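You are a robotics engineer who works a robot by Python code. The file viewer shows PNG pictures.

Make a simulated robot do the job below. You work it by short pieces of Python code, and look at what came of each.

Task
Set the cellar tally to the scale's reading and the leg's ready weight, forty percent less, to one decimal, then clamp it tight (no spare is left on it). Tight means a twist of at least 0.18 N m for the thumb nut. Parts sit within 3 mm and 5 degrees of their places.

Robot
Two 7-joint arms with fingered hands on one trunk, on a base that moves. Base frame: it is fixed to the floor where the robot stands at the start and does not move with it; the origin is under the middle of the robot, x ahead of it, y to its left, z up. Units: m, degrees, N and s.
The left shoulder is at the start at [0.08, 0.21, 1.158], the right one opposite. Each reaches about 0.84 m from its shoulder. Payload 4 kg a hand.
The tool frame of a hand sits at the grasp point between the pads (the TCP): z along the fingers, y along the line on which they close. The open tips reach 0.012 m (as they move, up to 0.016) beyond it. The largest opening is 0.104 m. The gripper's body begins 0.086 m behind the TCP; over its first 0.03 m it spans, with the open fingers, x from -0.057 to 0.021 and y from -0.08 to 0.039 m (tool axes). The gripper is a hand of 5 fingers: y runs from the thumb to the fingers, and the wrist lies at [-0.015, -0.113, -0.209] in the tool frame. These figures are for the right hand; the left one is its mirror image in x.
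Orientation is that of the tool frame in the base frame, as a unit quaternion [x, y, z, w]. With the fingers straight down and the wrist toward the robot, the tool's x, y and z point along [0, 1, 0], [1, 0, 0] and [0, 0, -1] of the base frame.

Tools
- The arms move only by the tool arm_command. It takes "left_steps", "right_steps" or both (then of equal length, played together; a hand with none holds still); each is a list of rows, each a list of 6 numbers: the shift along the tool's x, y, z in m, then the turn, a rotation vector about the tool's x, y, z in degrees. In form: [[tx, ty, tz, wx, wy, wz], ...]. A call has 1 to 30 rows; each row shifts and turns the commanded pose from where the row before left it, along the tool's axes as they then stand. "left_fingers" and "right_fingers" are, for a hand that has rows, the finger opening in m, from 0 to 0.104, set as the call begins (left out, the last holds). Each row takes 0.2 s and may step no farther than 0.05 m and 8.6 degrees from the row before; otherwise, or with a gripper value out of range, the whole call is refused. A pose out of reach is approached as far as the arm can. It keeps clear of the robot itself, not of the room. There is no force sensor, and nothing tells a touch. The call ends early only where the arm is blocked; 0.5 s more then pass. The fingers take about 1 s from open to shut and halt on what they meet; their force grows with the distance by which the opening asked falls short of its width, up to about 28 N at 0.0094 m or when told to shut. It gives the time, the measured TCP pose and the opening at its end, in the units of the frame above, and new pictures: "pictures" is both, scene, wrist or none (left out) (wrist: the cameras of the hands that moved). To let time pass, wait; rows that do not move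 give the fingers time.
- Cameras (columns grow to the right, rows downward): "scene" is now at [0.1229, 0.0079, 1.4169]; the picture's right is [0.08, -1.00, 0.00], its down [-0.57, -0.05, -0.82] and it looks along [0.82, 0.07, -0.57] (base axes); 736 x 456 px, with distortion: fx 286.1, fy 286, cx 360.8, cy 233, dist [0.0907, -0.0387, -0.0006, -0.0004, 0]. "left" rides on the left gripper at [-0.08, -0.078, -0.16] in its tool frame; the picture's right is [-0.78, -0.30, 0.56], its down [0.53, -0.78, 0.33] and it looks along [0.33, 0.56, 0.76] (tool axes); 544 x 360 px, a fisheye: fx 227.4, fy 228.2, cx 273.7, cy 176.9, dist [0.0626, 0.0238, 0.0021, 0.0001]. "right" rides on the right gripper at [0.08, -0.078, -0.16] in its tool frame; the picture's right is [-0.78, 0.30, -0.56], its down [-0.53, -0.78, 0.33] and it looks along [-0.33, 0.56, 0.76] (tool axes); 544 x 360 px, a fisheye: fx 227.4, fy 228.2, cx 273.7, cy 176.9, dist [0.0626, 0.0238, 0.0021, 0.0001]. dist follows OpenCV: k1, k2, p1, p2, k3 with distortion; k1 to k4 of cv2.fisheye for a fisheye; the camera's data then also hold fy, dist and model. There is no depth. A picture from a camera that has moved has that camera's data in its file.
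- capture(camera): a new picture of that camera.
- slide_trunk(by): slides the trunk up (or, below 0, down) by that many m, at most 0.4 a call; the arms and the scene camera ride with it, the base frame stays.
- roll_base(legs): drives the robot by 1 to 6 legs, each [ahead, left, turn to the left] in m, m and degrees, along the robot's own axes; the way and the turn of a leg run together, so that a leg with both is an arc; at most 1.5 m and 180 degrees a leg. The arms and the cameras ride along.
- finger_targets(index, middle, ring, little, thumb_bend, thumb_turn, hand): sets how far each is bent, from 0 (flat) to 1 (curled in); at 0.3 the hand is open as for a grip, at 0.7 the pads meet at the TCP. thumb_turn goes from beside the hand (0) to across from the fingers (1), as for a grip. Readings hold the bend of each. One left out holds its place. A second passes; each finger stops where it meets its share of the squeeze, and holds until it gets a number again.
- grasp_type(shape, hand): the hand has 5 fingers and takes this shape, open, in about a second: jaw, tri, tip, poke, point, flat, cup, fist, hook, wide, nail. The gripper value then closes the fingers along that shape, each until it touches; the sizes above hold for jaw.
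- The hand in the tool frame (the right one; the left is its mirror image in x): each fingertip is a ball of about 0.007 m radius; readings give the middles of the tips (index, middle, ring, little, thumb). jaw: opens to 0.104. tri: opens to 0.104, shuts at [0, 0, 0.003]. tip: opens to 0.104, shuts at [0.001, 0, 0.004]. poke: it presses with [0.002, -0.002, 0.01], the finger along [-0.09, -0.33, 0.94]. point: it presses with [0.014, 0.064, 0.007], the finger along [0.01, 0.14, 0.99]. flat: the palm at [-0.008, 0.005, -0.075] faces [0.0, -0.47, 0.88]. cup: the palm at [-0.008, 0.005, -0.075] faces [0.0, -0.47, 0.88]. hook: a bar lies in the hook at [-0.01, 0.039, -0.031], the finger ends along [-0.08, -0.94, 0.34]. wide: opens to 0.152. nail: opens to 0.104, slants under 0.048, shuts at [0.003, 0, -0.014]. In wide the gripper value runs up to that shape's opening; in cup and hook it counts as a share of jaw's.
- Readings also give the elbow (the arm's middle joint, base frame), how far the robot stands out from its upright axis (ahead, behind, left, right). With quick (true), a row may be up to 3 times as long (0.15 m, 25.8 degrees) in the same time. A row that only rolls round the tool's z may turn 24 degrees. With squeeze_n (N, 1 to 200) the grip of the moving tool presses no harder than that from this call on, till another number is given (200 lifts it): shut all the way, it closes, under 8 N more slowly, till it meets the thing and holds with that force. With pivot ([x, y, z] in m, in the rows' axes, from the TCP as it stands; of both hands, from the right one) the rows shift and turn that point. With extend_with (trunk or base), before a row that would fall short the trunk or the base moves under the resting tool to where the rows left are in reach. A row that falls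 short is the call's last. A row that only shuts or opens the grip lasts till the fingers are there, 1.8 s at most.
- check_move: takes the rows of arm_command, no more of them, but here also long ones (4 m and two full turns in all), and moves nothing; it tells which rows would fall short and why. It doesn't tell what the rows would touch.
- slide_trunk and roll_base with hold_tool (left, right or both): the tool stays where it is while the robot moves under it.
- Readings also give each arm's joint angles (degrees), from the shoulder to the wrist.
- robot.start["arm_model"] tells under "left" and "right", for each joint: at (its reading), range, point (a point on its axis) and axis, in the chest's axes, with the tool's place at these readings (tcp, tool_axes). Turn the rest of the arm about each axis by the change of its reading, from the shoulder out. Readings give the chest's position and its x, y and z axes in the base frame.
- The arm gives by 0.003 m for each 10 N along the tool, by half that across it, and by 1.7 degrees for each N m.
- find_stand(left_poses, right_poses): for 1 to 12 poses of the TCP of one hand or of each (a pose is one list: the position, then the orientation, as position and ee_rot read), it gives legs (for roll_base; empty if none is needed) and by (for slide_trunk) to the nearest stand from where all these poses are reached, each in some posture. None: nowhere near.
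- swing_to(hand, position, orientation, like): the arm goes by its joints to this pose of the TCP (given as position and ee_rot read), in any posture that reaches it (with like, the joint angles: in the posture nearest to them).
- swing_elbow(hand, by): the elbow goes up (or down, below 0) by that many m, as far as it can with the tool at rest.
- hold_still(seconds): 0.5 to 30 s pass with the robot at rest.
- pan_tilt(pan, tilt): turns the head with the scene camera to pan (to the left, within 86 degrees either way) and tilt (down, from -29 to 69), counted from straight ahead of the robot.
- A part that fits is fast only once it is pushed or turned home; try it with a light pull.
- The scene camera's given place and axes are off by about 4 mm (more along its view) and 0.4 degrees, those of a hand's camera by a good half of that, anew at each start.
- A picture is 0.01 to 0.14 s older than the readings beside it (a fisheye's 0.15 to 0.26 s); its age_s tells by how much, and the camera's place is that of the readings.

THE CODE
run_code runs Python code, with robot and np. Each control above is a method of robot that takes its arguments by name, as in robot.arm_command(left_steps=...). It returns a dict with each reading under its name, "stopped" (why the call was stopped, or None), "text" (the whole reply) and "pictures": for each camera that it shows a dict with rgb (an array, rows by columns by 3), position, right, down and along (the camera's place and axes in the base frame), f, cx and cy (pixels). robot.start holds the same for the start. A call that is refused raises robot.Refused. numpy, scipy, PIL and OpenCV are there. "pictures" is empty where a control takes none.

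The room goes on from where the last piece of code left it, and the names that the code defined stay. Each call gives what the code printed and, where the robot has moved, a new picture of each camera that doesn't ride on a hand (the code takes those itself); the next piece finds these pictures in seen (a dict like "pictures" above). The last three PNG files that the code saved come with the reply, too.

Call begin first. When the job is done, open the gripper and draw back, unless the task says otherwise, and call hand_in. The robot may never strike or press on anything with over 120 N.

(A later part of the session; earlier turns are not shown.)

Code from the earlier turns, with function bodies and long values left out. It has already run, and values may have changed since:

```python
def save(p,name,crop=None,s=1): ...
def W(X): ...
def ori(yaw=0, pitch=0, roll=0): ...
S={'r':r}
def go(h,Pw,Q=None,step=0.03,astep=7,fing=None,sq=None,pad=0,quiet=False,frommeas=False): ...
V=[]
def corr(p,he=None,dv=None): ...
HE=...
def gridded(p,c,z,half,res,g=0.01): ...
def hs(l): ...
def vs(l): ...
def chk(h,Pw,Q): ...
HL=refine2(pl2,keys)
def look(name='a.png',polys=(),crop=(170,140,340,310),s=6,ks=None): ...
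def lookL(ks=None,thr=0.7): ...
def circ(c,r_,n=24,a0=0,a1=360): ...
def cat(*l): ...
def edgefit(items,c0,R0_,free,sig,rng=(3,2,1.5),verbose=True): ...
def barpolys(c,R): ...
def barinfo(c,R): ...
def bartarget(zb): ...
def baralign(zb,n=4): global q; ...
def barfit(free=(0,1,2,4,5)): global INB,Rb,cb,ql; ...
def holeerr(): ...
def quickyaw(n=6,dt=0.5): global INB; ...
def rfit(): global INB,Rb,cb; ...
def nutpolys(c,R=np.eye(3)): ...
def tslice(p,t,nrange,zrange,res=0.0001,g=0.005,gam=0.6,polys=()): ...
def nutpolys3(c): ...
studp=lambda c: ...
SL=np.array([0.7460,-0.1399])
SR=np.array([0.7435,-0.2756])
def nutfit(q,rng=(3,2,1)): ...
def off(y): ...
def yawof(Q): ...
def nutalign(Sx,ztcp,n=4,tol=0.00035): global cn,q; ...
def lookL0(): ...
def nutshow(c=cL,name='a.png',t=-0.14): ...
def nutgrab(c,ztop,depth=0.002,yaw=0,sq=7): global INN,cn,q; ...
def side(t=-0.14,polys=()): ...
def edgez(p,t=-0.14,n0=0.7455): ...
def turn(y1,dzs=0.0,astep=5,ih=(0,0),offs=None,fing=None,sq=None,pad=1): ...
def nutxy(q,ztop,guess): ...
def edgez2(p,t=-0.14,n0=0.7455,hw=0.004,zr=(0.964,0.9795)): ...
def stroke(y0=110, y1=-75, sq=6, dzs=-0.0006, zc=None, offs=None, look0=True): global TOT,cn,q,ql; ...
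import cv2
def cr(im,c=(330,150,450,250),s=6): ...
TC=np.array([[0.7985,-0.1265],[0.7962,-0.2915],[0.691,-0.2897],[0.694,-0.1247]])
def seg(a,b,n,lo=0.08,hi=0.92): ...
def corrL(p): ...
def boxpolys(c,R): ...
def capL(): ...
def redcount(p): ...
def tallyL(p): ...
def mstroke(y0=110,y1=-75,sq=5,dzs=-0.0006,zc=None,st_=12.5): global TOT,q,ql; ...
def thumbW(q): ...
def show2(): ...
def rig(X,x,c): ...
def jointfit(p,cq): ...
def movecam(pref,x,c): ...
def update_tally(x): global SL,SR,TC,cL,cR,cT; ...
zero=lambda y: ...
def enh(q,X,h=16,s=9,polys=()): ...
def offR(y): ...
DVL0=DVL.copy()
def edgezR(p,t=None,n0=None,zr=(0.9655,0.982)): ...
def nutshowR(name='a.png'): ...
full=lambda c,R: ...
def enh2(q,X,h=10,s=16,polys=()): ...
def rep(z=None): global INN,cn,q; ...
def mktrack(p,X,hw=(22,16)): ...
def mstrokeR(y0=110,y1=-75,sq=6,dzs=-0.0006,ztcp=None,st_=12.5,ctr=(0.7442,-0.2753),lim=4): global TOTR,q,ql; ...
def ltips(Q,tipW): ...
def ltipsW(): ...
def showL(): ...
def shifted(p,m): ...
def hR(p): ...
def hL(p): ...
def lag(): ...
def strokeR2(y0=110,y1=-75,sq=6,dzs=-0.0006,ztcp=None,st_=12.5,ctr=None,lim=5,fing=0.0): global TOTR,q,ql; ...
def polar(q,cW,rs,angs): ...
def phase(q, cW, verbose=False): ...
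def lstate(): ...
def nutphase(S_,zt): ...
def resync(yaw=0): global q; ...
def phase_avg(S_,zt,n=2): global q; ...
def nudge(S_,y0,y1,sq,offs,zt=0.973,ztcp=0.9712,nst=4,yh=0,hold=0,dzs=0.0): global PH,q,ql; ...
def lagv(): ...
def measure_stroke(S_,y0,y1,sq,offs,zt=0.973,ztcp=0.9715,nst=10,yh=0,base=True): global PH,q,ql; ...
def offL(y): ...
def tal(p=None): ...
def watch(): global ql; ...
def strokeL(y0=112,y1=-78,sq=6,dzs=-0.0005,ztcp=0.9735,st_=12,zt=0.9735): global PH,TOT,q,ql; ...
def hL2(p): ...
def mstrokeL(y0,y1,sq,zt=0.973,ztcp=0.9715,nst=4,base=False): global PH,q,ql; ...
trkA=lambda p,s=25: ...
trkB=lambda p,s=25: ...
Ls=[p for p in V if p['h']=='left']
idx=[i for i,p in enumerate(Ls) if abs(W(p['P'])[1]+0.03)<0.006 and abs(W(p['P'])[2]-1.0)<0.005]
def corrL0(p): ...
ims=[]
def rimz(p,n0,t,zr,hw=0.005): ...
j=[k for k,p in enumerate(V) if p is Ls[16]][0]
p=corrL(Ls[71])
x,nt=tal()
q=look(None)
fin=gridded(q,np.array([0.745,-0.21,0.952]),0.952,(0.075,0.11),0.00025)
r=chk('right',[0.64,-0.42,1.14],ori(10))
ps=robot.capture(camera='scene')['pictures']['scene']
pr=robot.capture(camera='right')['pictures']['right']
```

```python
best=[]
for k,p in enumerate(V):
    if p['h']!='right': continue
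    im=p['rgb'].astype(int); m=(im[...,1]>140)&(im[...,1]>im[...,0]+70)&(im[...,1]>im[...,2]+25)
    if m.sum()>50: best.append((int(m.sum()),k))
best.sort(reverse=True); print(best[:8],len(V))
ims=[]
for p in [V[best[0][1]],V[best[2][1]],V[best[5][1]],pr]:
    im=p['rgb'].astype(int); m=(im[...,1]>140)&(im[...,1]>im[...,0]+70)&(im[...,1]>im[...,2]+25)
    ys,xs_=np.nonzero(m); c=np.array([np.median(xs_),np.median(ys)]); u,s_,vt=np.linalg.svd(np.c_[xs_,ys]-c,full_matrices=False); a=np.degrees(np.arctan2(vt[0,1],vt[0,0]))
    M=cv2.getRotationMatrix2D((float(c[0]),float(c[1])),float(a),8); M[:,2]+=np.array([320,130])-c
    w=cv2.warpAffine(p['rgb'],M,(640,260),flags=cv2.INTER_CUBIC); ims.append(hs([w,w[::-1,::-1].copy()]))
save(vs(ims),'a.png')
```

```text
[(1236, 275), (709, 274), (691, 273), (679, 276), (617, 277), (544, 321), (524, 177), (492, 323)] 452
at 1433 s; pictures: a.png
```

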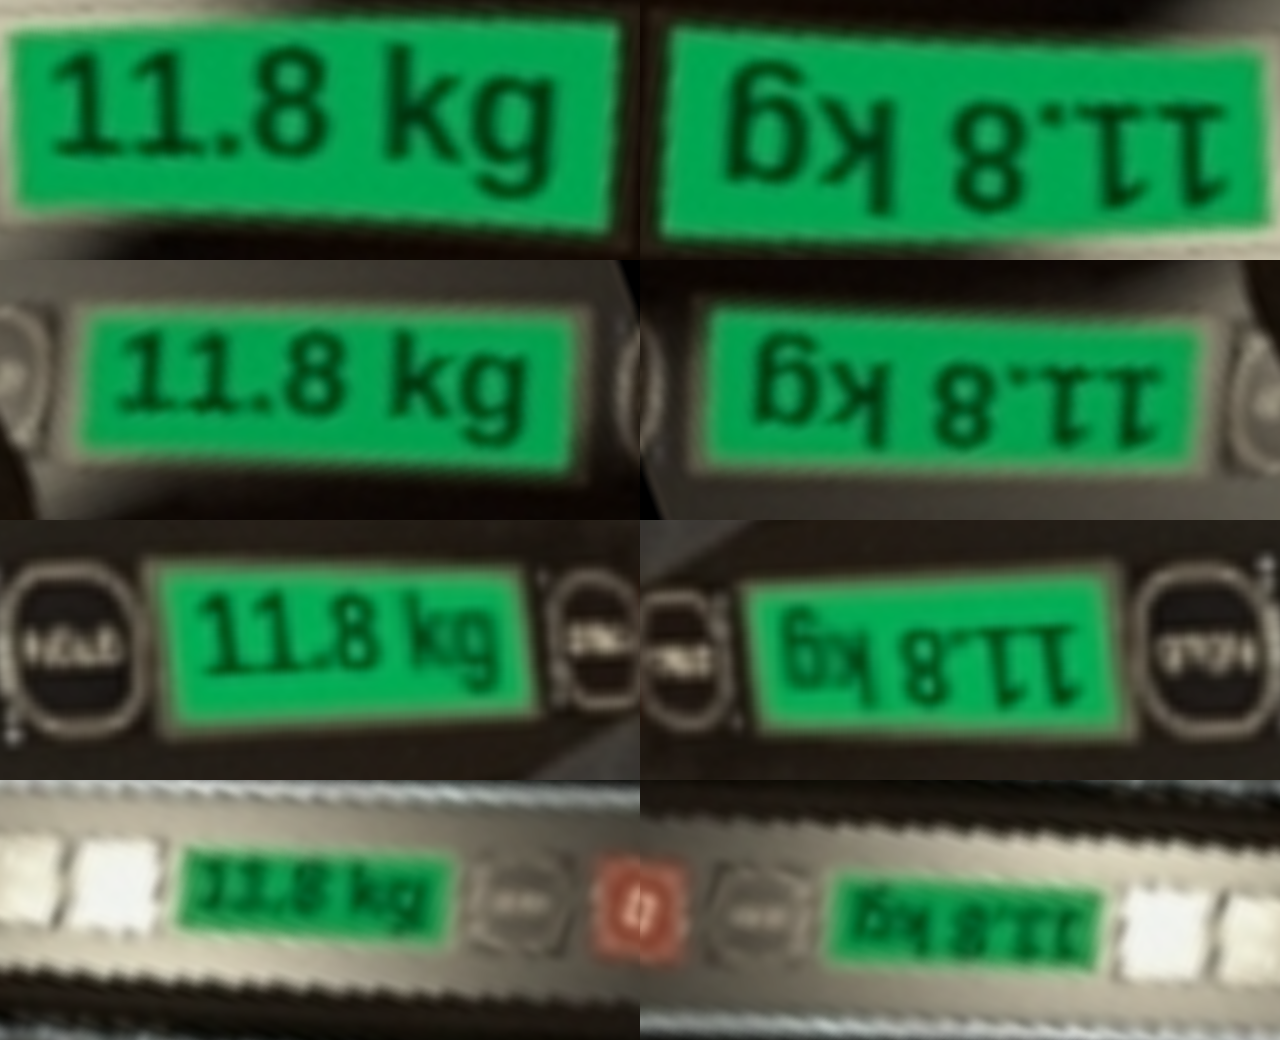

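Request:
hand_in()

```text
Handed in.
```

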